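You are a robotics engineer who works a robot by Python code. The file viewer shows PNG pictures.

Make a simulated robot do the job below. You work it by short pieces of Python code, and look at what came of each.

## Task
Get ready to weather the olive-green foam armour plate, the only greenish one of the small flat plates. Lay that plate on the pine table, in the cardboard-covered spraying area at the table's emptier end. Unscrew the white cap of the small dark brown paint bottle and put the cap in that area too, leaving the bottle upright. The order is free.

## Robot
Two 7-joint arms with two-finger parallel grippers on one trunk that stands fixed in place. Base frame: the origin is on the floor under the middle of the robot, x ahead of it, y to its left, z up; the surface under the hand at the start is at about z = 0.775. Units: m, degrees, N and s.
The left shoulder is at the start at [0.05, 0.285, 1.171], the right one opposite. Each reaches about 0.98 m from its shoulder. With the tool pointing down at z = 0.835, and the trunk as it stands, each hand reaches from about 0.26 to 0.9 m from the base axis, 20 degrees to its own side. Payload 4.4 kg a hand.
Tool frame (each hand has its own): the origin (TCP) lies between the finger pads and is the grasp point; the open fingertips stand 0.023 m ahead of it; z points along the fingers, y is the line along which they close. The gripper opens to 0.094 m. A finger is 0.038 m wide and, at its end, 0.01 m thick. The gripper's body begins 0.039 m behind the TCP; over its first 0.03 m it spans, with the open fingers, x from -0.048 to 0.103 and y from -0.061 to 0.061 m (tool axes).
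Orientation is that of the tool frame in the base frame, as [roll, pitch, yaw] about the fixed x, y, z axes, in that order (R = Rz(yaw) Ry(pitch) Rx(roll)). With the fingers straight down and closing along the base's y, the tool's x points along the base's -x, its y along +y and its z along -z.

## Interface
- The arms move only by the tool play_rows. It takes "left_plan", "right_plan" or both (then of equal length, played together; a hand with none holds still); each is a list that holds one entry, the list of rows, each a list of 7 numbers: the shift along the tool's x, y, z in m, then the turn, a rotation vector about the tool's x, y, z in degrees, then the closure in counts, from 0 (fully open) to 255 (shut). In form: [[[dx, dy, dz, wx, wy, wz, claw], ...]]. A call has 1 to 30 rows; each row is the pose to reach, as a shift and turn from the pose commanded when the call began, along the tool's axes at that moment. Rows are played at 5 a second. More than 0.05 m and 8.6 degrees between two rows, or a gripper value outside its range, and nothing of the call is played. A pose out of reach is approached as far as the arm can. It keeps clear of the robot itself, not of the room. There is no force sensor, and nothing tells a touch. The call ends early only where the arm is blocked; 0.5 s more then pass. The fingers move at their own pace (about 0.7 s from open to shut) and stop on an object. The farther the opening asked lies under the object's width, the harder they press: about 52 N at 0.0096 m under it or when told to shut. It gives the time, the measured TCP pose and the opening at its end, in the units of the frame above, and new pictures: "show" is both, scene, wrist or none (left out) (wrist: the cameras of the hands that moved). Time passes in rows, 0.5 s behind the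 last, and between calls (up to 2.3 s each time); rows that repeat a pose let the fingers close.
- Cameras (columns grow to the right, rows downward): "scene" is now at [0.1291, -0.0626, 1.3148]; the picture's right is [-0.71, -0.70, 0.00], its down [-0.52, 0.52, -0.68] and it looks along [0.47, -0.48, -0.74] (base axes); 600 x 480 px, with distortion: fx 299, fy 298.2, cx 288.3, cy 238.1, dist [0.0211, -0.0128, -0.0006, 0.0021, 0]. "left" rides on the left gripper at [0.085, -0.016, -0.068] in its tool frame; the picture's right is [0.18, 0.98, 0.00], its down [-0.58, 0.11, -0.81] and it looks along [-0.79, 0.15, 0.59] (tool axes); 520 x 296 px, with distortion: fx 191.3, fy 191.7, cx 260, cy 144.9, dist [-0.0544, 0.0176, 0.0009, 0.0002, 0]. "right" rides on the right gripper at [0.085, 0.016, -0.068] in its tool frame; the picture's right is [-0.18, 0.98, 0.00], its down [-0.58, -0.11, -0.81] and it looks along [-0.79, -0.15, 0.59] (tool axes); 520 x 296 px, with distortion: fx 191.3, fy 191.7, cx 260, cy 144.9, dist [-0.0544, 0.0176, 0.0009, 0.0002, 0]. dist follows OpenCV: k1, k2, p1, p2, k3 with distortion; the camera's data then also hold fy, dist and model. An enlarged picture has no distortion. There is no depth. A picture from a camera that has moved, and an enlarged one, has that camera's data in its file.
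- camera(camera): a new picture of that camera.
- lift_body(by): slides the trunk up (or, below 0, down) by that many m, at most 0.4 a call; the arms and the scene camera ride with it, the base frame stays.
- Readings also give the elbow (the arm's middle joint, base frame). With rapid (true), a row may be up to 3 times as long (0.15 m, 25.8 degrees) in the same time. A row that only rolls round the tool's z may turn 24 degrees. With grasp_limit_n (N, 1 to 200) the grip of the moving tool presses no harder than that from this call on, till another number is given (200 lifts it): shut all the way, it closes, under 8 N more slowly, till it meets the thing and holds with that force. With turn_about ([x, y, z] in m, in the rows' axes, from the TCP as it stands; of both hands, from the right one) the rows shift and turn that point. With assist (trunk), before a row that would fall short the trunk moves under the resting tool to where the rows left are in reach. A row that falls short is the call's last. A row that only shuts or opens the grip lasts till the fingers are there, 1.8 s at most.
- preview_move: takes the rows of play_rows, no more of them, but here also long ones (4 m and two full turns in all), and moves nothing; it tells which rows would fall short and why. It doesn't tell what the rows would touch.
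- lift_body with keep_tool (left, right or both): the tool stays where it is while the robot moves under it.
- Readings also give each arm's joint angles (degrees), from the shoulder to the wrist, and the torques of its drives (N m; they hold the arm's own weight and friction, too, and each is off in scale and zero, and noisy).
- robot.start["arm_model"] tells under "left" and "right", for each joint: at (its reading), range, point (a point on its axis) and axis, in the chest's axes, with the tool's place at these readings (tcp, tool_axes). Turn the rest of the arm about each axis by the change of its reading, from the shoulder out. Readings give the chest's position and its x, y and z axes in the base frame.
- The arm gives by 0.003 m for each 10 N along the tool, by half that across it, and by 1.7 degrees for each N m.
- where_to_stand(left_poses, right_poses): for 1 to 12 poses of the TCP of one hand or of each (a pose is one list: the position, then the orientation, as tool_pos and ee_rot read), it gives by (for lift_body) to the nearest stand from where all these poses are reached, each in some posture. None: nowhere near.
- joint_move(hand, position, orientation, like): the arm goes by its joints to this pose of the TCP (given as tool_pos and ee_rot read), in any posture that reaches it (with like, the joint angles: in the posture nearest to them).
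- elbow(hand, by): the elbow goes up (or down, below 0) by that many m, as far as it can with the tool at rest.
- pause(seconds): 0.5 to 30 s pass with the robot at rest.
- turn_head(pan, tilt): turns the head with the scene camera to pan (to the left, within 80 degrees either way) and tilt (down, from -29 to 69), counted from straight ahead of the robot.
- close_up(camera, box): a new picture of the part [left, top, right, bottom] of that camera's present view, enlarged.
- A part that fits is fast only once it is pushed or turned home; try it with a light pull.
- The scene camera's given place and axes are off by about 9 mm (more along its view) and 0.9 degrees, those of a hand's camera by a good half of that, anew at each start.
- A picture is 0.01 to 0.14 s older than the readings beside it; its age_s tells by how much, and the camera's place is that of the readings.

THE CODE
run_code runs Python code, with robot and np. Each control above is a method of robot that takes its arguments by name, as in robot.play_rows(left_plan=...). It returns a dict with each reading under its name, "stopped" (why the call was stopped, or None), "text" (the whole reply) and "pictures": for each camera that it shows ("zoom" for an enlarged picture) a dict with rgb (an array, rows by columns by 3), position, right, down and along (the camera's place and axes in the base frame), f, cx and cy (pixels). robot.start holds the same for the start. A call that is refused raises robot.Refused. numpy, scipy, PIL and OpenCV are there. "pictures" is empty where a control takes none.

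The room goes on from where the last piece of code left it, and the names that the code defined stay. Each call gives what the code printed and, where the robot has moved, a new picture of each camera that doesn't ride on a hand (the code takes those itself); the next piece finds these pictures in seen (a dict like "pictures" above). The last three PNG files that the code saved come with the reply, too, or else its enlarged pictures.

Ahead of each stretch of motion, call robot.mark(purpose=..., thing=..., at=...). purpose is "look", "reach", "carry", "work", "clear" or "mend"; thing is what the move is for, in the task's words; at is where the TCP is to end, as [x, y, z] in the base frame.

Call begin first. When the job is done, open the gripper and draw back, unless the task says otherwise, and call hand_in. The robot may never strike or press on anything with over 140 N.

Request:
begin()

```text
The code runs in /workdir/runs/start0.
t: 0.0
left_tool_pos: [0.6056, -0.0746, 1.1043]
left_ee_rot: [180.0, 0.0, -179.9]
left_width: 0.0939
left_joint angles: [79.4, -0.8, -60.9, 76.5, 71.2, -115.0, 70.4]
left_joint torques: [22.05, -0.32, 9.3, 3.11, 0.28, 0.16, -0.06]
left_elbow: [0.4631, 0.2637, 1.1012]
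right_tool_pos: [0.4587, -0.5364, 1.0881]
right_ee_rot: [180.0, 0.1, -179.9]
right_width: 0.0939
right_joint angles: [-8.1, 108.4, 7.2, 112.9, 106.3, -81.8, 24.2]
right_joint torques: [12.43, 20.25, 9.23, -1.61, 0.01, -0.09, -0.13]
right_elbow: [0.087, -0.681, 1.3017]
trunk travel left (down, up): [-0.25, 0.313]
chest position: [-0.0008, -0.0011, 1.1715]
chest axes: [[1.0, 0.0004, 0.0], [-0.0004, 1.0, 0.0], [0.0, 0.0, 1.0]]
head pan, tilt: [-45.4, 47.4]
at 0 s; pictures: scene
```

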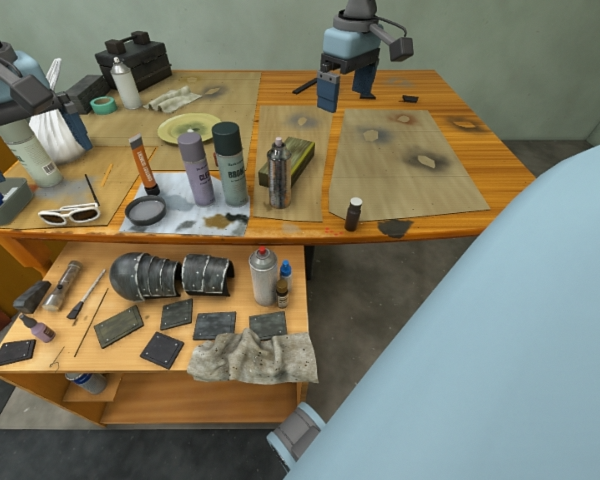

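```python
print(robot.start.keys())
print(robot.start['text'])
for k,v in robot.start['pictures'].items(): print(k,{a:b for a,b in v.items() if a!='rgb'})
print(robot.start['arm_model'])
a=robot.close_up(camera='scene',box=[80,280,230,400])
b=robot.close_up(camera='scene',box=[180,230,330,350])
c=robot.close_up(camera='scene',box=[300,150,450,270])
print(a['text'])
```

```text
dict_keys(['stopped', 'text', 't', 'left_tool_pos', 'left_ee_rot', 'left_width', 'left_joint angles', 'left_joint torques', 'left_elbow', 'right_tool_pos', 'right_ee_rot', 'right_width', 'right_joint angles', 'right_joint torques', 'right_elbow', 'trunk travel left (down, up)', 'chest position', 'chest axes', 'head pan, tilt', 'pictures', 'arm_model'])
t: 0.0
left_tool_pos: [0.6056, -0.0746, 1.1043]
left_ee_rot: [180.0, 0.0, -179.9]
left_width: 0.0939
left_joint angles: [79.4, -0.8, -60.9, 76.5, 71.2, -115.0, 70.4]
left_joint torques: [22.05, -0.32, 9.3, 3.11, 0.28, 0.16, -0.06]
left_elbow: [0.4631, 0.2637, 1.1012]
right_tool_pos: [0.4587, -0.5364, 1.0881]
right_ee_rot: [180.0, 0.1, -179.9]
right_width: 0.0939
right_joint angles: [-8.1, 108.4, 7.2, 112.9, 106.3, -81.8, 24.2]
right_joint torques: [12.43, 20.25, 9.23, -1.61, 0.01, -0.09, -0.13]
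right_elbow: [0.087, -0.681, 1.3017]
trunk travel left (down, up): [-0.25, 0.313]
chest position: [-0.0008, -0.0011, 1.1715]
chest axes: [[1.0, 0.0004, 0.0], [-0.0004, 1.0, 0.0], [0.0, 0.0, 1.0]]
head pan, tilt: [-45.4, 47.4]
scene {'position': array([ 0.1291, -0.0626,  1.3148]), 'right': array([-0.7123, -0.7018,  0.    ]), 'down': array([-0.5168,  0.5245, -0.6766]), 'along': array([ 0.4749, -0.482 , -0.7363]), 'f': 299.0, 'cx': 288.3, 'cy': 238.1, 'fy': 298.2, 'dist': array([ 0.0211, -0.0128, -0.0006,  0.0021,  0.    ]), 'model': 'radial', 'age_s': 0.104}
right {'position': array([ 0.3727, -0.5226,  1.1571]), 'right': array([ 1.847e-01,  9.828e-01, -9.000e-04]), 'down': array([ 0.5807, -0.1084,  0.8068]), 'along': array([ 0.7928, -0.1495, -0.5908]), 'f': 191.3, 'cx': 260.0, 'cy': 144.9, 'fy': 191.7, 'dist': array([-0.0544,  0.0176,  0.0009,  0.0002,  0.    ]), 'model': 'radial', 'age_s': 0.087}
left {'position': array([ 0.5194, -0.0908,  1.1719]), 'right': array([-1.847e-01,  9.828e-01, -9.000e-04]), 'down': array([0.581 , 0.1099, 0.8064]), 'along': array([ 0.7926,  0.1484, -0.5914]), 'f': 191.3, 'cx': 260.0, 'cy': 144.9, 'fy': 191.7, 'dist': array([-0.0544,  0.0176,  0.0009,  0.0002,  0.    ]), 'model': 'radial', 'age_s': 0.09}
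{'left': {'at': [79.35, -0.79, -60.94, 76.46, 71.21, -115.03, 70.36], 'range': [[-66.0, 170.0], [-23.0, 147.0], [-147.0, 147.0], [2.0, 144.0], [-164.0, 164.0], [-115.0, 115.0], [-172.0, 172.0]], 'point': [[0.05, 0.2094, 0.0], [0.05, 0.285, 0.0], [0.1738, 0.2833, -0.0233], [0.4643, 0.2617, -0.068], [0.5222, 0.1564, -0.0197], [0.6054, -0.0756, 0.0953], [0.6054, -0.0756, 0.0403]], 'axis': [[0.0, -1.0, 0.0], [0.1848, 0.0, 0.9828], [-0.9827, 0.0138, 0.1848], [-0.1681, -0.4857, -0.8578], [-0.3059, 0.853, -0.423], [-0.9413, -0.3375, 0.0001], [0.0002, -0.0001, 1.0]], 'slides': [False, False, False, False, False, False, False], 'tcp': [0.6053, -0.0756, -0.0667], 'tool_axes': [[-1.0, -0.0014, 0.0002], [-0.0014, 1.0, 0.0001], [-0.0002, 0.0001, -1.0]]}, 'right': {'at': [-8.08, 108.38, 7.15, 112.87, 106.34, -81.82, 24.15], 'range': [[-66.0, 170.0], [-23.0, 147.0], [-147.0, 147.0], [2.0, 144.0], [-164.0, 164.0], [-115.0, 115.0], [-172.0, 172.0]], 'point': [[0.05, -0.2094, 0.0], [0.05, -0.285, 0.0], [0.0556, -0.4046, 0.0393], [0.0886, -0.6828, 0.1306], [0.2128, -0.6481, 0.118], [0.4585, -0.538, 0.0794], [0.4585, -0.538, 0.0244]], 'axis': [[0.0, -1.0, 0.0], [-0.9901, 0.0, 0.1406], [0.0443, -0.949, 0.3121], [0.0091, 0.3128, 0.9498], [0.9032, 0.405, -0.1421], [0.4092, -0.9124, 0.0003], [0.0003, -0.0002, -1.0]], 'slides': [False, False, False, False, False, False, False], 'tcp': [0.4585, -0.538, -0.0826], 'tool_axes': [[-1.0, -0.0001, -0.0003], [-0.0001, 1.0, -0.0002], [0.0003, -0.0002, -1.0]]}}
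4.00 times; it has an f, cx and cy of its own
at 0 s; pictures: 002_zoom.png, 003_zoom.png, 004_zoom.png
```

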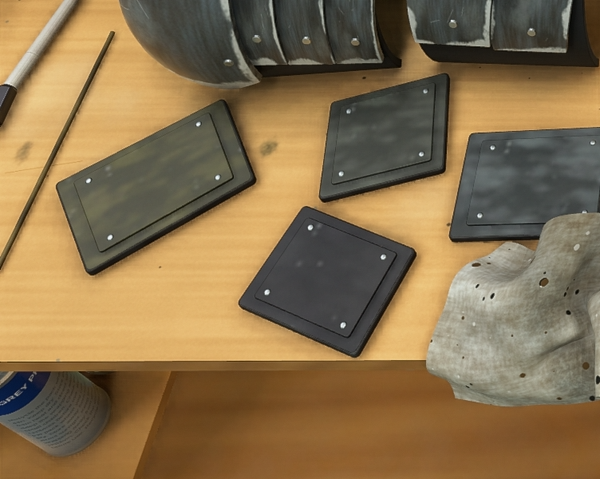

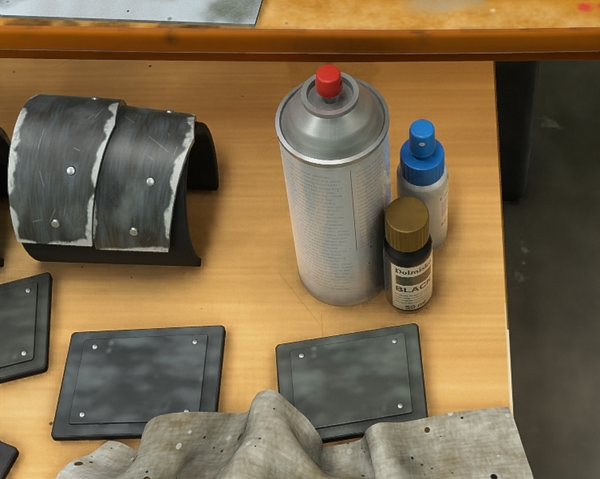

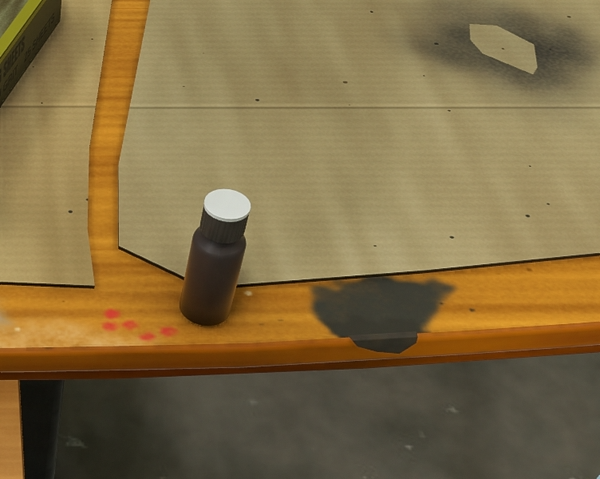

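```python
from PIL import Image
import cv2
def save(p,name,s=1):
    im=Image.fromarray(np.asarray(p['rgb']).astype('uint8'))
    if s!=1: im=im.resize((im.width*s,im.height*s),Image.LANCZOS)
    im.save(name)
S0=robot.start['pictures']
save(S0['left'],'l.png',2);save(S0['right'],'r.png',2);save(S0['scene'],'s.png',2)
```

```text
at 0 s; pictures: l.png, r.png, s.png
```

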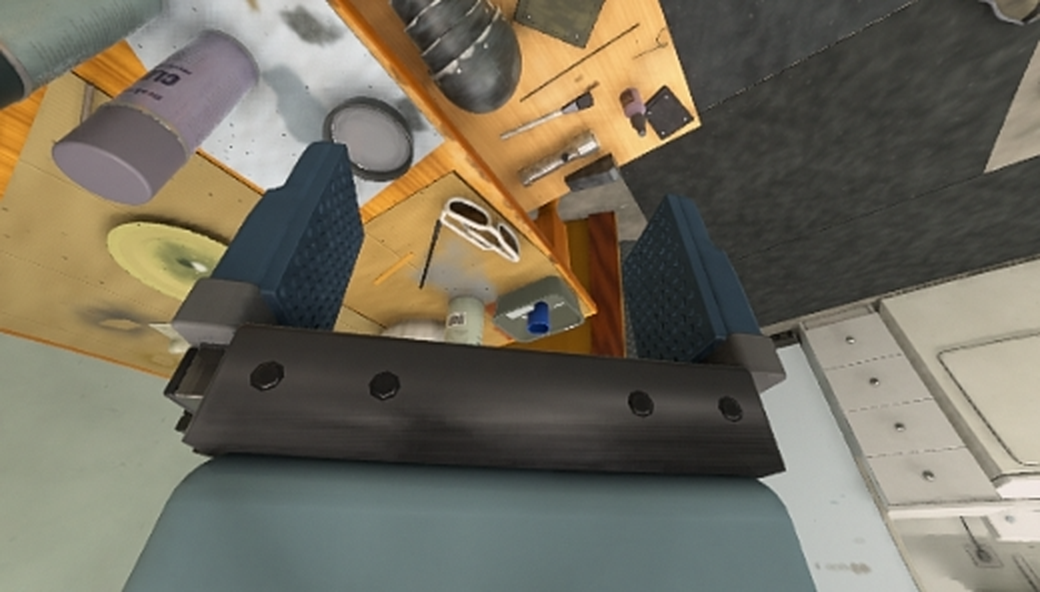

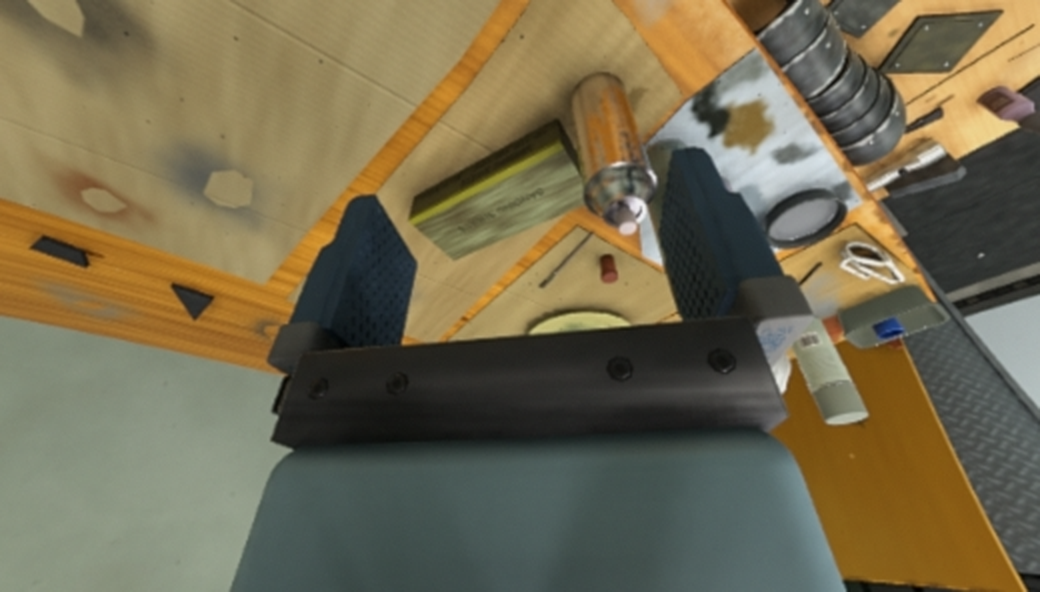

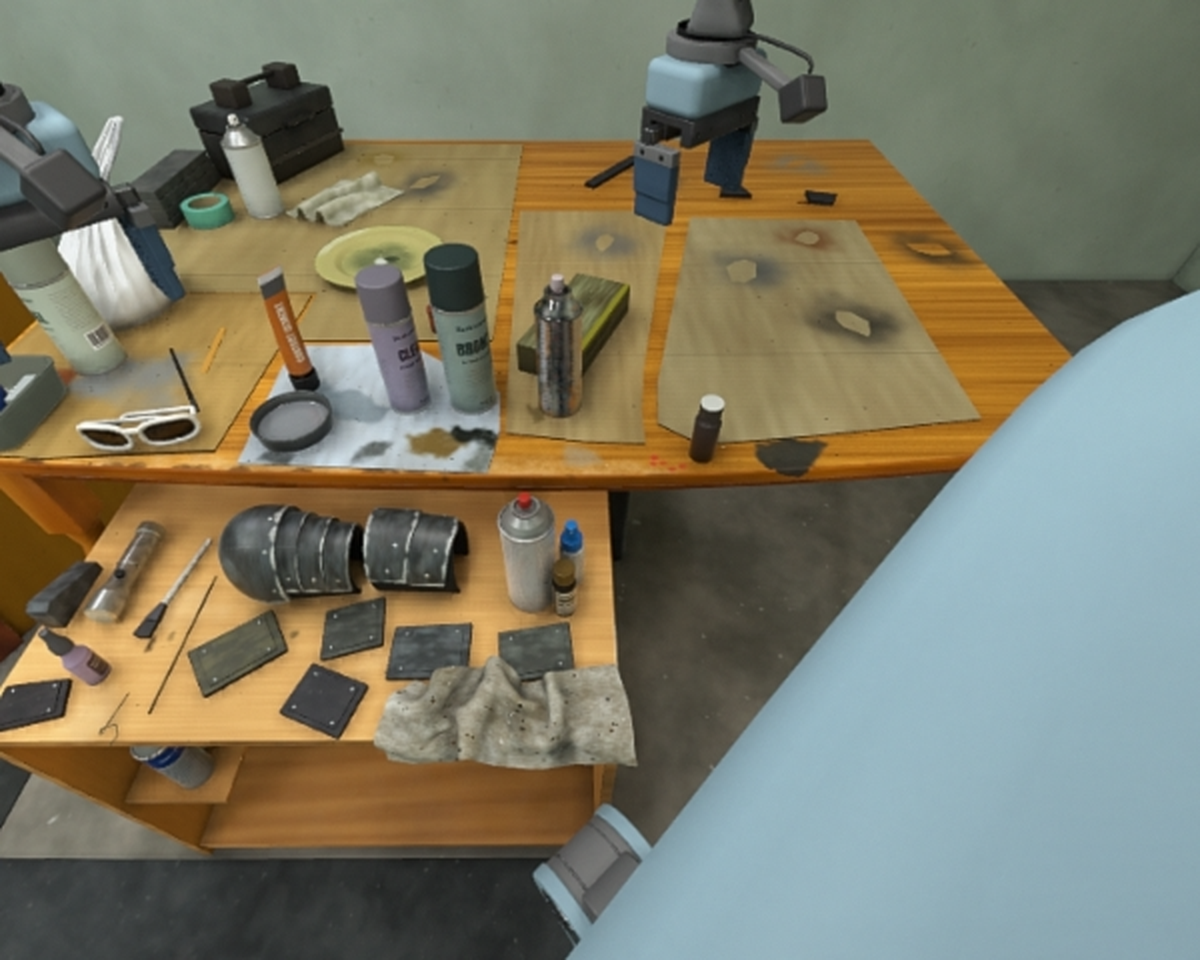

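```python
from scipy.spatial.transform import Rotation as Rot
def ray(p,u,v):
    f=p['f'];fy=p.get('fy',f)
    K=np.array([[f,0,p['cx']],[0,fy,p['cy']],[0,0,1.]])
    d=p.get('dist',None)
    if d is None: x,y=(u-p['cx'])/f,(v-p['cy'])/fy
    else:
        x,y=cv2.undistortPointsIter(np.array([[[u,v]]],float),K,np.array(d,float),None,None,(3,100,1e-9))[0,0]
    r=x*np.array(p['right'])+y*np.array(p['down'])+np.array(p['along'])
    return np.array(p['position'],float),r/np.linalg.norm(r)
def onz(p,u,v,z):
    o,r=ray(p,u,v); return o+r*(z-o[2])/r[2]
def tri(obs):
    A=np.zeros((3,3));b=np.zeros(3);rs=[]
    for p,u,v in obs:
        o,r=ray(p,u,v);M=np.eye(3)-np.outer(r,r);A+=M;b+=M@o;rs.append((o,M))
    X=np.linalg.solve(A,b)
    return X,[round(float(np.linalg.norm(M@(X-o))),4) for o,M in rs]
def proj(p,X):
    d=np.array(X,float)-p['position']
    x,y,z=d@p['right'],d@p['down'],d@p['along'];x/=z;y/=z
    if p.get('dist') is not None:
        k1,k2,p1,p2,k3=p['dist'];r2=x*x+y*y;c=1+k1*r2+k2*r2*r2+k3*r2**3
        x,y=x*c+2*p1*x*y+p2*(r2+2*x*x),y*c+p1*(r2+2*y*y)+2*p2*x*y
    return np.array([p['cx']+p['f']*x,p['cy']+p.get('fy',p['f'])*y])
np.set_printoptions(precision=4,suppress=True)
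zs=robot.close_up(camera='scene',box=[80,290,160,354])['pictures']['zoom']
zr=robot.close_up(camera='right',box=[420,0,520,57])['pictures']['zoom']
zl=robot.close_up(camera='left',box=[240,0,360,75])['pictures']['zoom']
for z in(zs,zr,zl):print({a:b for a,b in z.items() if a!='rgb'},z['rgb'].shape)
for n,(u,v) in dict(bot=(351,229),c1=(329,212),c2=(490,209),c3=(429,110),c4=(345,109),e1=(100,235),e2=(400,237),e3=(470,236),far=(435,70),cor=(535,178)).items(): print(n,onz(S0['scene'],u,v,0.775))
```

```text
{'position': array([ 0.1291, -0.0626,  1.3148]), 'right': array([-0.7123, -0.7018,  0.    ]), 'down': array([-0.5168,  0.5245, -0.6766]), 'along': array([ 0.4749, -0.482 , -0.7363]), 'f': 2235.7, 'cx': 1555.1, 'cy': -388.0, 'age_s': 0.104} (479, 600, 3)
{'position': array([ 0.3727, -0.5226,  1.1571]), 'right': array([ 0.1847,  0.9828, -0.0009]), 'down': array([ 0.5807, -0.1084,  0.8068]), 'along': array([ 0.7928, -0.1495, -0.5908]), 'f': 940.7, 'cx': -810.4, 'cy': 743.9, 'age_s': 0.087} (295, 520, 3)
{'position': array([ 0.5194, -0.0908,  1.1719]), 'right': array([-0.1847,  0.9828, -0.0009]), 'down': array([0.581 , 0.1099, 0.8064]), 'along': array([ 0.7926,  0.1484, -0.5914]), 'f': 708.1, 'cx': 106.1, 'cy': 555.8, 'age_s': 0.09} (295, 520, 3)
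bot [ 0.3867 -0.5489  0.775 ]
c1 [ 0.4665 -0.5594  0.775 ]
c2 [ 0.169  -0.8675  0.775 ]
c3 [ 0.5664 -1.3051  0.775 ]
c4 [ 0.8124 -1.0813  0.775 ]
e1 [ 0.8156 -0.0969  0.775 ]
e2 [ 0.285  -0.6104  0.775 ]
e3 [ 0.1658 -0.7324  0.775 ]
far [ 0.7575 -1.7381  0.775 ]
cor [ 0.1273 -1.1006  0.775 ]
at 0 s; pictures: 005_zoom.png, 006_zoom.png, 007_zoom.png
```

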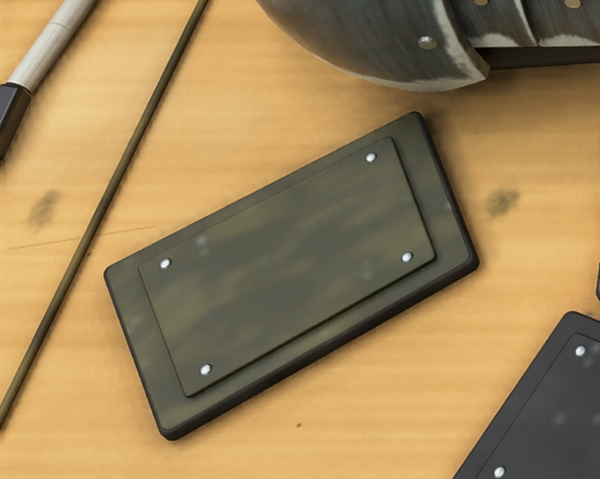

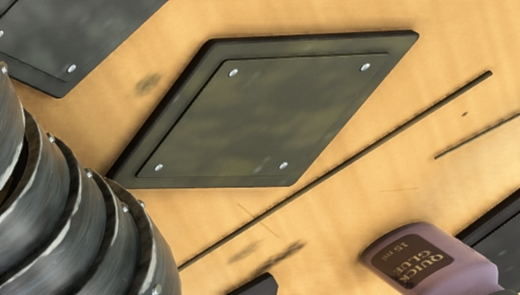

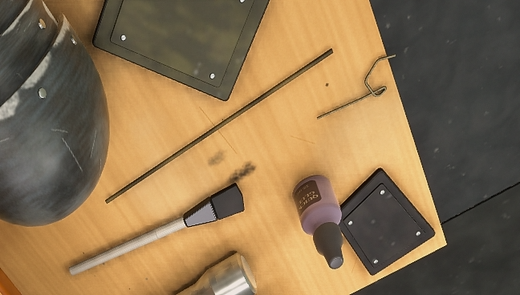

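```python
A=tri([(zs,165,264),(zr,284,165),(zl,212,75)]);B=tri([(zs,371,157),(zr,159,168),(zl,123,38)])
C=tri([(zs,406,257),(zr,233,73)]);D=tri([(zs,206,370),(zr,365,67)])
for x in (A,B,C,D):print(x)
print(tri([(zs,165,264),(zr,284,165)]),tri([(zs,165,264),(zl,212,75)]),tri([(zr,284,165),(zl,212,75)]))
zz=A[0][2]
for u,v in [(104,270),(418,110),(479,260),(168,433)]:print(onz(zs,u,v,zz-0.004))
S=S0['scene']
for n,(u,v) in dict(fl=(0,372),fr=(310,372),br=(304,246),arm=(125,296),armr=(180,296)).items(): print(n,onz(S,u,v,zz-0.01))
```

```text
(array([0.705 , 0.0179, 0.6066]), [0.0046, 0.0035, 0.0019])
(array([ 0.6941, -0.0486,  0.6073]), [0.004, 0.0034, 0.0018])
(array([ 0.6511, -0.0405,  0.607 ]), [0.0031, 0.0031])
(array([0.6611, 0.0241, 0.6054]), [0.0032, 0.0032])
(array([0.7066, 0.0178, 0.6058]), [0.004, 0.004]) (array([0.6986, 0.0165, 0.6214]), [0.0006, 0.0006]) (array([0.7053, 0.02  , 0.6003]), [0.0, 0.0])
[0.7268 0.0348 0.6026]
[ 0.7088 -0.0692  0.6026]
[ 0.6393 -0.0566  0.6026]
[0.6549 0.043  0.6026]
fl [0.7713 0.2341 0.5966]
fr [ 0.2621 -0.2684  0.5966]
br [ 0.5327 -0.5434  0.5966]
arm [ 0.7609 -0.0608  0.5966]
armr [ 0.6527 -0.167   0.5966]
at 0 s; pictures: none, as the robot has not moved
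```

```python
zb=robot.close_up(camera='scene',box=[325,188,385,240])['pictures']['zoom']
zc=robot.close_up(camera='scene',box=[220,230,330,320])['pictures']['zoom']
zd=robot.close_up(camera='scene',box=[320,80,540,250])['pictures']['zoom']
print({a:b for a,b in zb.items() if a!='rgb'},zb['rgb'].shape)
```

```text
{'position': array([ 0.1291, -0.0626,  1.3148]), 'right': array([-0.7123, -0.7018,  0.    ]), 'down': array([-0.5168,  0.5245, -0.6766]), 'along': array([ 0.4749, -0.482 , -0.7363]), 'f': 2750.0, 'cx': -311.1, 'cy': 461.1, 'age_s': 0.104} (479, 600, 3)
at 0 s; pictures: 008_zoom.png, 009_zoom.png, 010_zoom.png
```

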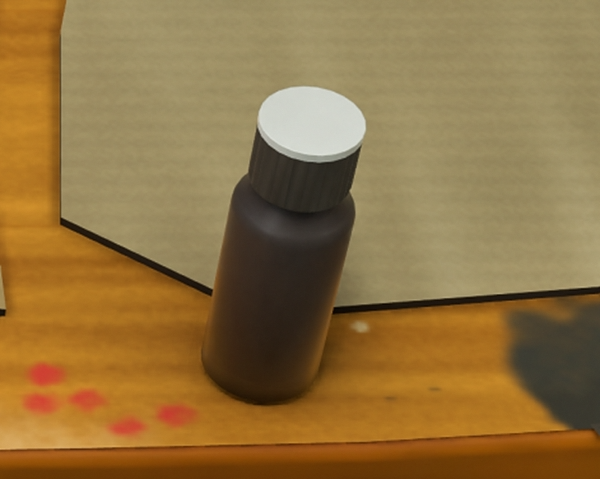

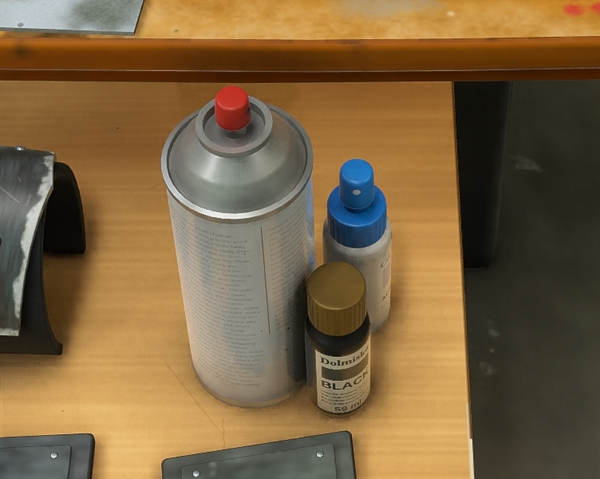

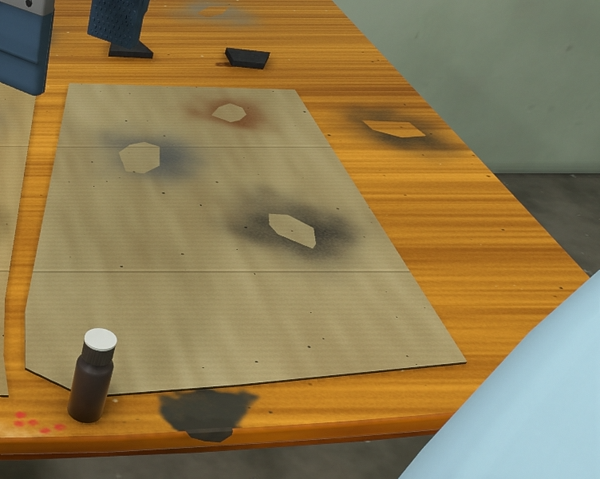

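```python
zr2=robot.close_up(camera='right',box=[0,0,260,148])['pictures']['zoom']
zr3=robot.close_up(camera='right',box=[230,0,430,114])['pictures']['zoom']
zs3=robot.close_up(camera='scene',box=[170,110,350,254])['pictures']['zoom']
b0=onz(zb,262,362,0.775);print(b0)
for h in (0.07,0.08,0.085,0.09,0.095,0.1):print(h,proj(zb,b0+[0,0,h]))
c0=onz(zc,248,358,0.597);print(c0)
for h in (0.15,0.17,0.19,0.2):print(h,proj(zc,c0+[0,0,h]))
```

```text
[ 0.3908 -0.5533  0.775 ]
0.07 [303.7243 170.3169]
0.08 [310.1976 140.6489]
0.085 [313.4857 125.5794]
0.09 [316.8087 110.3496]
0.095 [320.1673  94.9568]
0.1 [323.562   79.3985]
[ 0.4815 -0.3294  0.597 ]
0.15 [229.0194 181.0851]
0.17 [226.0339 153.2894]
0.19 [222.9198 124.2979]
0.2 [221.312  109.3293]
at 0 s; pictures: 011_zoom.png, 012_zoom.png, 013_zoom.png
```

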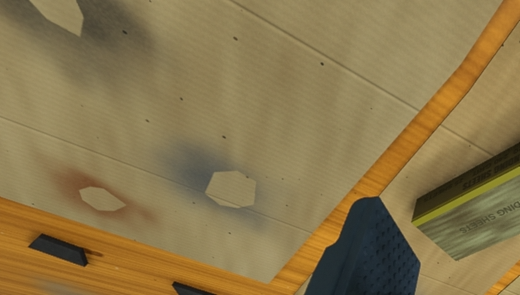

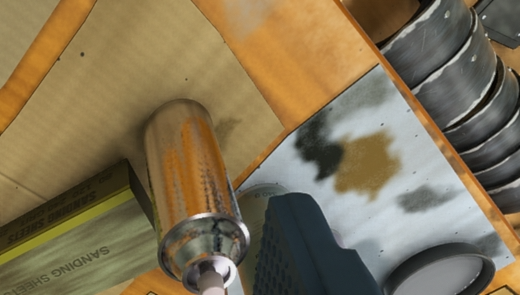

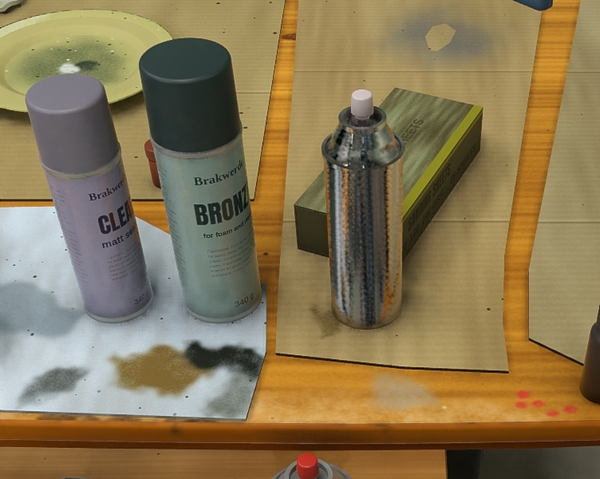

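```python
for o in ([(zs3,246,420),(zr3,380,65)],[(zs3,276,353),(zr3,286,131)],[(zd,140,158),(zr2,231,189)],[(zd,229,112),(zr2,102,199)],[(zd,68,84),(zr2,271,283)],[(zs3,362,94),(zr3,211,281)]): print(tri(o))
zh=robot.close_up(camera='scene',box=[300,40,400,120])['pictures']['zoom']
def pose(st,h):
    return np.array(st[h+'_tool_pos'],float),Rot.from_euler('xyz',st[h+'_ee_rot'],degrees=True).as_matrix()
p,R=pose(robot.start,'right')
im=zh['rgb'].copy()
for sx in(-1,1):
  for y in(-.057,-.047,.047,.057):
    q=proj(zh,p+R@[sx*.019,y,.023]);cv2.circle(im,(int(q[0]),int(q[1])),2,(255,0,0),-1)
Image.fromarray(im).resize((1200,958),Image.LANCZOS).save('h.png')
```

```text
(array([ 0.5515, -0.3384,  0.7835]), [0.0009, 0.0009])
(array([ 0.5863, -0.3979,  0.7874]), [0.0011, 0.0011])
(array([ 0.5704, -0.8859,  0.8274]), [0.0013, 0.0013])
(array([ 0.546 , -1.0273,  0.8405]), [0.006, 0.006])
(array([ 0.7135, -0.9381,  0.8496]), [0.0043, 0.0043])
(array([ 0.5672, -0.4838,  0.9708]), [0.0082, 0.0082])
at 0 s; pictures: h.png
```

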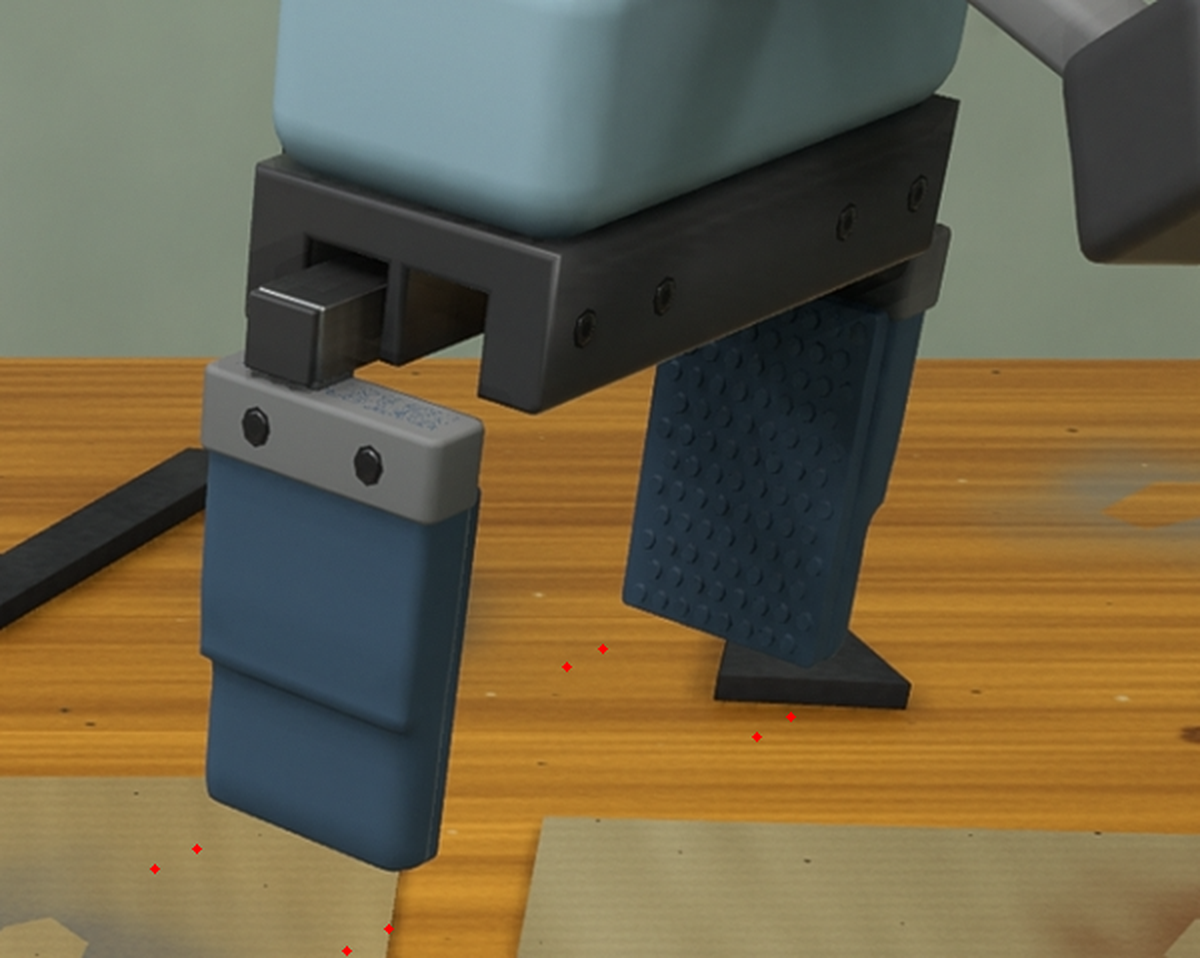

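```python
zh2=robot.close_up(camera='scene',box=[20,90,120,170])['pictures']['zoom']
p,R=pose(robot.start,'left')
im=zh2['rgb'].copy()
for sx in(-1,1):
  for y in(-.057,-.047,.047,.057):
    q=proj(zh2,p+R@[sx*.019,y,.023]);print(sx,y,q*2);cv2.circle(im,(int(q[0]),int(q[1])),2,(255,0,0),-1)
Image.fromarray(im).resize((1200,958),Image.LANCZOS).save('h.png')
zs4=robot.close_up(camera='scene',box=[0,160,200,320])['pictures']['zoom']
zl4=robot.close_up(camera='left',box=[60,0,320,148])['pictures']['zoom']
save(zs4,'a.png',2);save(zl4,'b.png',2)
```

```text
-1 -0.057 [730.2909 676.7416]
-1 -0.047 [645.1442 707.8719]
-1 0.047 [-258.2044 1038.1429]
-1 0.057 [-366.8237 1077.8549]
1 -0.057 [854.7074 796.5211]
1 -0.047 [767.3266 830.3785]
1 0.047 [-164.8368 1191.5645]
1 0.057 [-277.554  1235.2391]
at 0 s; pictures: h.png, a.png, b.png
```

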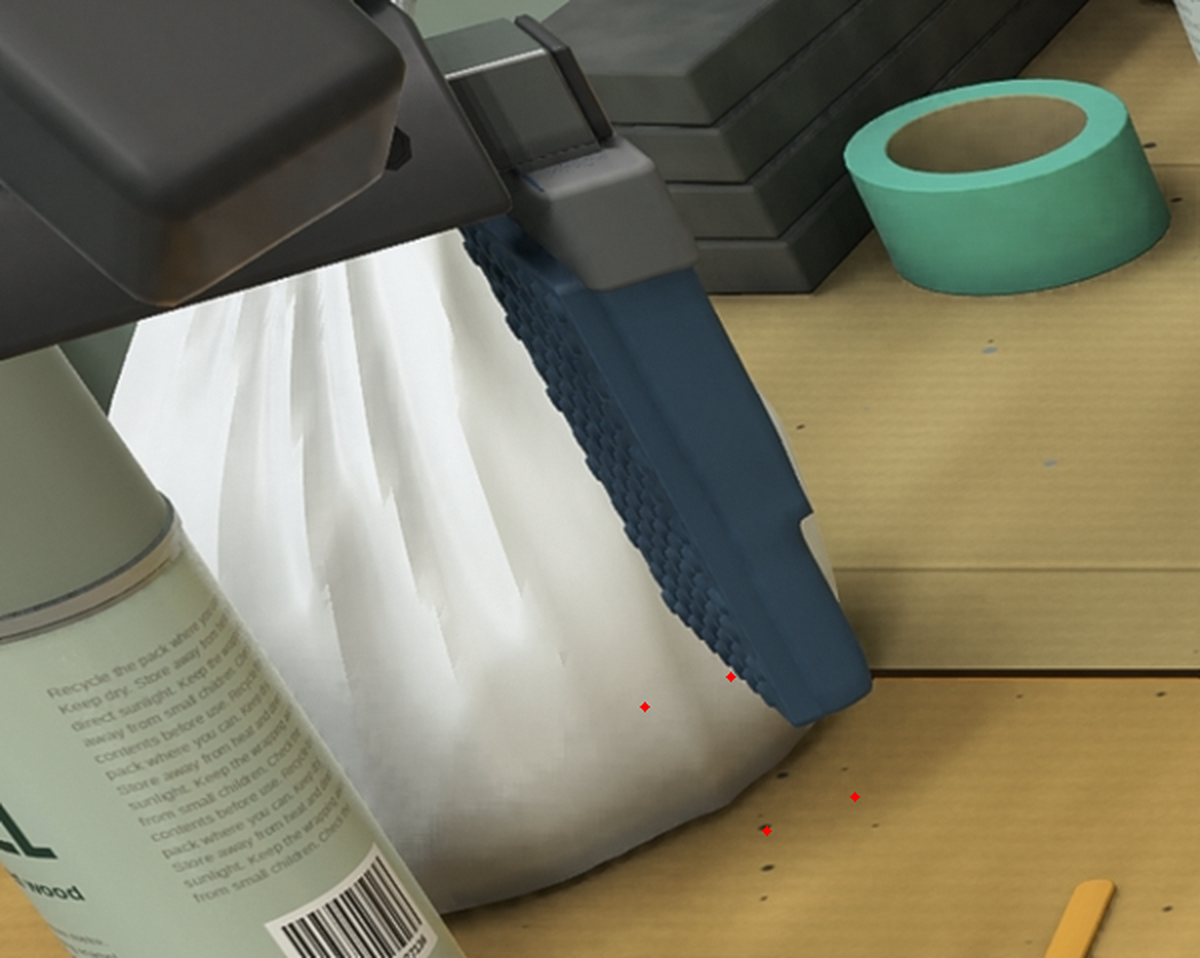

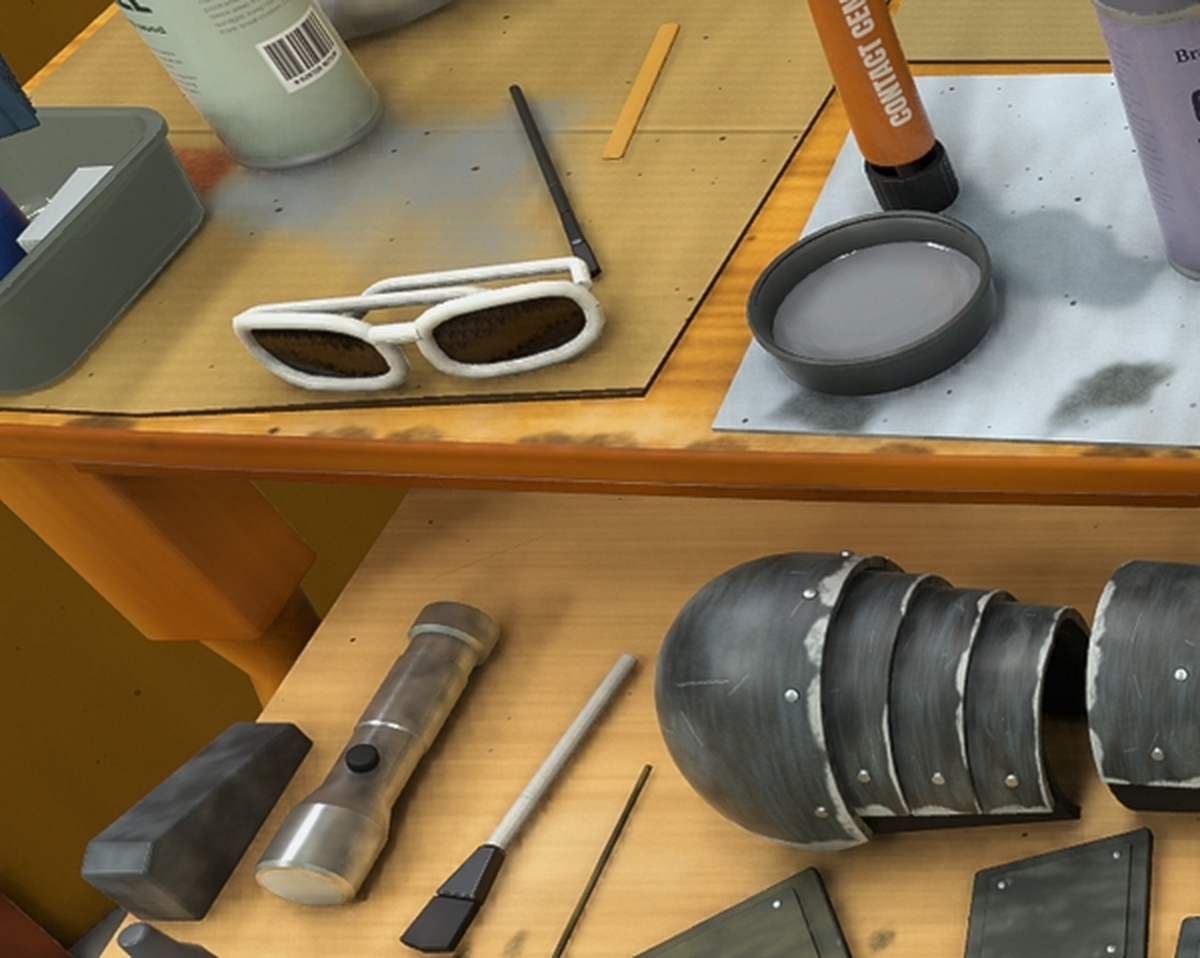

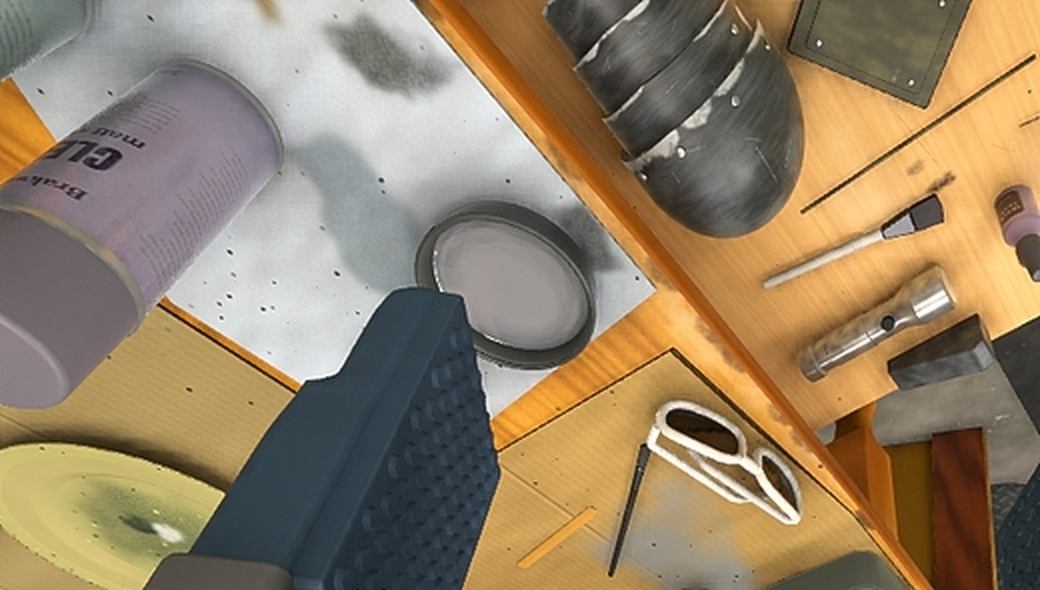

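```python
from scipy.optimize import least_squares
CAL={'scene':np.zeros(6),'left':np.zeros(6),'right':np.zeros(6)}
def cor(p,cam,cal=None):
    c=(cal or CAL)[cam]
    M=np.array([p['right'],p['down'],p['along']],float).T
    M2=M@Rot.from_rotvec(c[3:]).as_matrix()
    q=dict(p);q['position']=np.array(p['position'])+M@c[:3];q['right'],q['down'],q['along']=M2.T
    return q
pr,Rr=pose(robot.start,'right');pl,Rl=pose(robot.start,'left')
known=[]  # (pic,cam,u,v,X,sigma_m)
for (sx,y,u,v) in [(-1,.057,206,799),(1,.057,398,876),(1,.047,438,859),(-1,-.047,622,603),(1,-.047,808,670),(1,-.057,845,655)]:
    known.append((zh,'scene',u/2,v/2,pr+Rr@[sx*.019,y,.023],.001))
for (sx,y,u,v) in [(1,-.047,797,729),(1,-.057,877,694)]:
    known.append((zh2,'scene',u/2,v/2,pl+Rl@[sx*.019,y,.023],.001))
s_,l_,r_='scene','left','right'
feats={
'A':([(zs,s_,165,264),(zr,r_,284,165),(zl,l_,212,75)],'riv'),
'B':([(zs,s_,371,157),(zr,r_,159,168),(zl,l_,123,38)],'riv'),
'C':([(zs,s_,406,257),(zr,r_,233,73)],'riv'),
'D':([(zs,s_,206,370),(zr,r_,365,67)],'riv'),
'pc':([(zs3,s_,246,420),(zr3,r_,380,65)],'pap'),
'cc':([(zs3,s_,276,353),(zr3,r_,286,131)],'card'),
'blue':([(zd,s_,140,158),(zr2,r_,231,189)],'card'),
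'red':([(zd,s_,229,112),(zr2,r_,102,199)],'card'),
'fl':([(zd,s_,68,84),(zr2,r_,271,283)],'card'),
'pl':([(zs4,s_,357,215),(zl4,l_,327.5,145.5)],'pap'),
'cl':([(zs4,s_,321.5,195),(zl4,l_,336,175.5)],'card'),
'bt':([(zs4,s_,257.5,44),(zl4,l_,305.5,287)],None),
'st':([(zs4,s_,324,383.5),(zl,l_,106,201)],None),
'st2':([(zr,r_,491,73),(zl,l_,331,52)],None),
'wb':([(zs4,s_,314.5,328.5),(zl,l_,70,272)],None),
'tb':([(zs4,s_,181,378.5),(zl4,l_,444,161.5)],None),
}
def BA(feats,known,planes,verbose=True):
    names=list(feats);pn=list(planes)
    X0=[tri([(cor(p,c),u,v) for p,c,u,v in feats[n][0]])[0] for n in names]
    x0=np.concatenate([CAL['scene'],CAL['left'],CAL['right'],[planes[k][0] for k in pn],np.ravel(X0)])
    def unpack(x):
        cal={'scene':x[:6],'left':x[6:12],'right':x[12:18]}
        return cal,dict(zip(pn,x[18:18+len(pn)])),x[18+len(pn):].reshape(-1,3)
    def res(x):
        cal,pz,X=unpack(x);r=[]
        r+=list(cal['scene'][:3]/[.005,.005,.008])+list(cal['scene'][3:]/np.radians(.6))
        for h in('left','right'): r+=list(cal[h][:3]/[.003,.003,.004])+list(cal[h][3:]/np.radians(.35))
        for k in pn:r.append((pz[k]-planes[k][0])/planes[k][1])
        for p,c,u,v,P,s in known:
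            q=cor(p,c,cal);r+=list((proj(q,P)-[u,v])/p['f']*np.linalg.norm(P-q['position'])/s)
        for n,P in zip(names,X):
            for p,c,u,v in feats[n][0]:
                r+=list((proj(cor(p,c,cal),P)-[u,v])/p['f']/(0.001 if c=='scene' else 0.0018))
            if feats[n][1]: r.append((P[2]-pz[feats[n][1]])/.0005)
        return np.array(r)
    o=least_squares(res,x0,loss='soft_l1',x_scale=0.001)
    cal,pz,X=unpack(o.x)
    cov=np.linalg.pinv(o.jac.T@o.jac);sd=np.sqrt(np.diag(cov))
    if verbose:
        print('cost',o.cost,len(o.fun),'max',np.abs(o.fun).max())
        for k in cal:print(k,cal[k][:3],np.degrees(cal[k][3:]))
        print(pz,sd[18:18+len(pn)])
        for n,P,s in zip(names,X,sd[18+len(pn):].reshape(-1,3)):print(n,P,s)
    return cal,pz,dict(zip(names,X))
planes={'riv':(0.605,.05),'pap':(0.776,.004),'card':(0.778,.004)}
cal,pz,PX=BA(feats,known,planes)
```

```text
cost 11.992399624272306 116 max 1.94547347008369
scene [-0.0062  0.004   0.0033] [-0.5194  0.129  -0.499 ]
left [ 0.0033 -0.0021 -0.0007] [0.1192 0.2041 0.3689]
right [-0.0001 -0.0011 -0.0078] [-0.4478  0.3049 -0.3553]
{'riv': np.float64(0.6003681131349136), 'pap': np.float64(0.7734365100508795), 'card': np.float64(0.7756074221751513)} [0.0049 0.0028 0.0029]
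A [0.7011 0.0265 0.6004] [0.0044 0.0024 0.005 ]
B [ 0.6905 -0.0402  0.6004] [0.0043 0.0021 0.0049]
C [ 0.6467 -0.0317  0.6004] [0.0041 0.002  0.0049]
D [0.6555 0.0325 0.6003] [0.0042 0.0023 0.005 ]
pc [ 0.5517 -0.3306  0.7735] [0.0028 0.0016 0.0028]
cc [ 0.589  -0.3913  0.7756] [0.0029 0.0019 0.0029]
blue [ 0.6066 -0.9477  0.7756] [0.0041 0.0056 0.003 ]
red [ 0.5911 -1.1335  0.7756] [0.0045 0.0076 0.003 ]
fl [ 0.7979 -1.0445  0.7756] [0.0061 0.0074 0.003 ]
pl [ 0.7775 -0.1248  0.7734] [0.0044 0.0019 0.0029]
cl [ 0.817  -0.1133  0.7756] [0.0045 0.002  0.003 ]
bt [ 1.0651 -0.1567  0.7769] [0.0218 0.0038 0.0139]
st [ 0.806  -0.03    0.5925] [0.0056 0.0025 0.0065]
st2 [0.674  0.1058 0.593 ] [0.0046 0.0034 0.0061]
wb [ 0.8732 -0.0501  0.5942] [0.0068 0.0027 0.0075]
tb [0.869  0.0565 0.6264] [0.0065 0.0031 0.0066]
at 0 s; pictures: none, as the robot has not moved
```

```python
CAL.update({k:v.copy() for k,v in cal.items()})
zbc=cor(zb,'scene');Sc=cor(S,'scene')
for zt in (0.7725,0.775):
    b0=onz(zbc,262,362,zt);print('bottle',b0)
    for h in (0.06,0.065,0.07,0.085,0.09):print(h,proj(zbc,b0+[0,0,h]))
    d=(b0-zbc['position'])@zbc['along'];print('r',60/2750*d,54/2750*(d-0.087*.736))
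for n,(u,v) in dict(c1=(329,212),c1b=(350,221),c2=(490,209),c3=(429,110),c4=(345,109),e1=(100,235),e2=(400,237),e3=(470,235),metalcan=(280,202),green=(236,198),purple=(204,200)).items(): print(n,onz(Sc,u,v,0.775))
print('edge near bottle',onz(zbc,100,447,.775),onz(zbc,500,434,.775))
print('shelf can',onz(cor(zc,'scene'),248,358,.59))
def Rtool(z,x):
    z=np.array(z,float);z/=np.linalg.norm(z);x=np.array(x,float);x=x-z*(x@z);x/=np.linalg.norm(x);return np.array([x,np.cross(z,x),z]).T
def eul(R):return Rot.from_matrix(R).as_euler('xyz',degrees=True)
def P6(p,R):return [float(a) for a in list(p)+list(eul(R))]
for y in(-.545,-.5,-.45,-.4,-.35):
  for xs in(1,-1):
    r=robot.where_to_stand(left_poses=[P6([.40,y,.81],Rtool([0,-1,-.1],[0,0,xs]))]);print(y,xs,r['text'])
```

```text
bottle [ 0.3877 -0.5409  0.7725]
0.06 [299.9065 198.7851]
0.065 [303.2888 184.2604]
0.07 [306.707  169.5812]
0.085 [317.1836 124.5907]
0.09 [320.7518 109.2676]
r 0.016351234808320254 0.01345875569112459
bottle [ 0.3865 -0.5386  0.775 ]
0.06 [300.0954 197.9741]
0.065 [303.4955 183.3725]
0.07 [306.9321 168.6147]
0.085 [317.4659 123.3786]
0.09 [321.0539 107.9702]
r 0.01627512758655954 0.013390259191539949
c1 [ 0.4605 -0.5434  0.775 ]
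c1b [ 0.4015 -0.5554  0.775 ]
c2 [ 0.17  -0.852  0.775]
c3 [ 0.5605 -1.2708  0.775 ]
c4 [ 0.797  -1.0459  0.775 ]
e1 [ 0.7968 -0.0874  0.775 ]
e2 [ 0.2831 -0.5965  0.775 ]
e3 [ 0.1676 -0.7221  0.775 ]
metalcan [ 0.5791 -0.48    0.775 ]
green [ 0.6756 -0.4059  0.775 ]
purple [ 0.7298 -0.339   0.775 ]
edge near bottle [ 0.3977 -0.483   0.775 ] [ 0.3259 -0.5621  0.775 ]
shelf can [ 0.477 -0.321  0.59 ]
-0.545 1 by: None
-0.545 -1 by: None
-0.5 1 by: None
-0.5 -1 by: None
-0.45 1 by: -0.2
-0.45 -1 by: -0.2
-0.4 1 by: -0.2
-0.4 -1 by: -0.2
-0.35 1 by: -0.1
-0.35 -1 by: -0.1
at 0 s; pictures: scene
```

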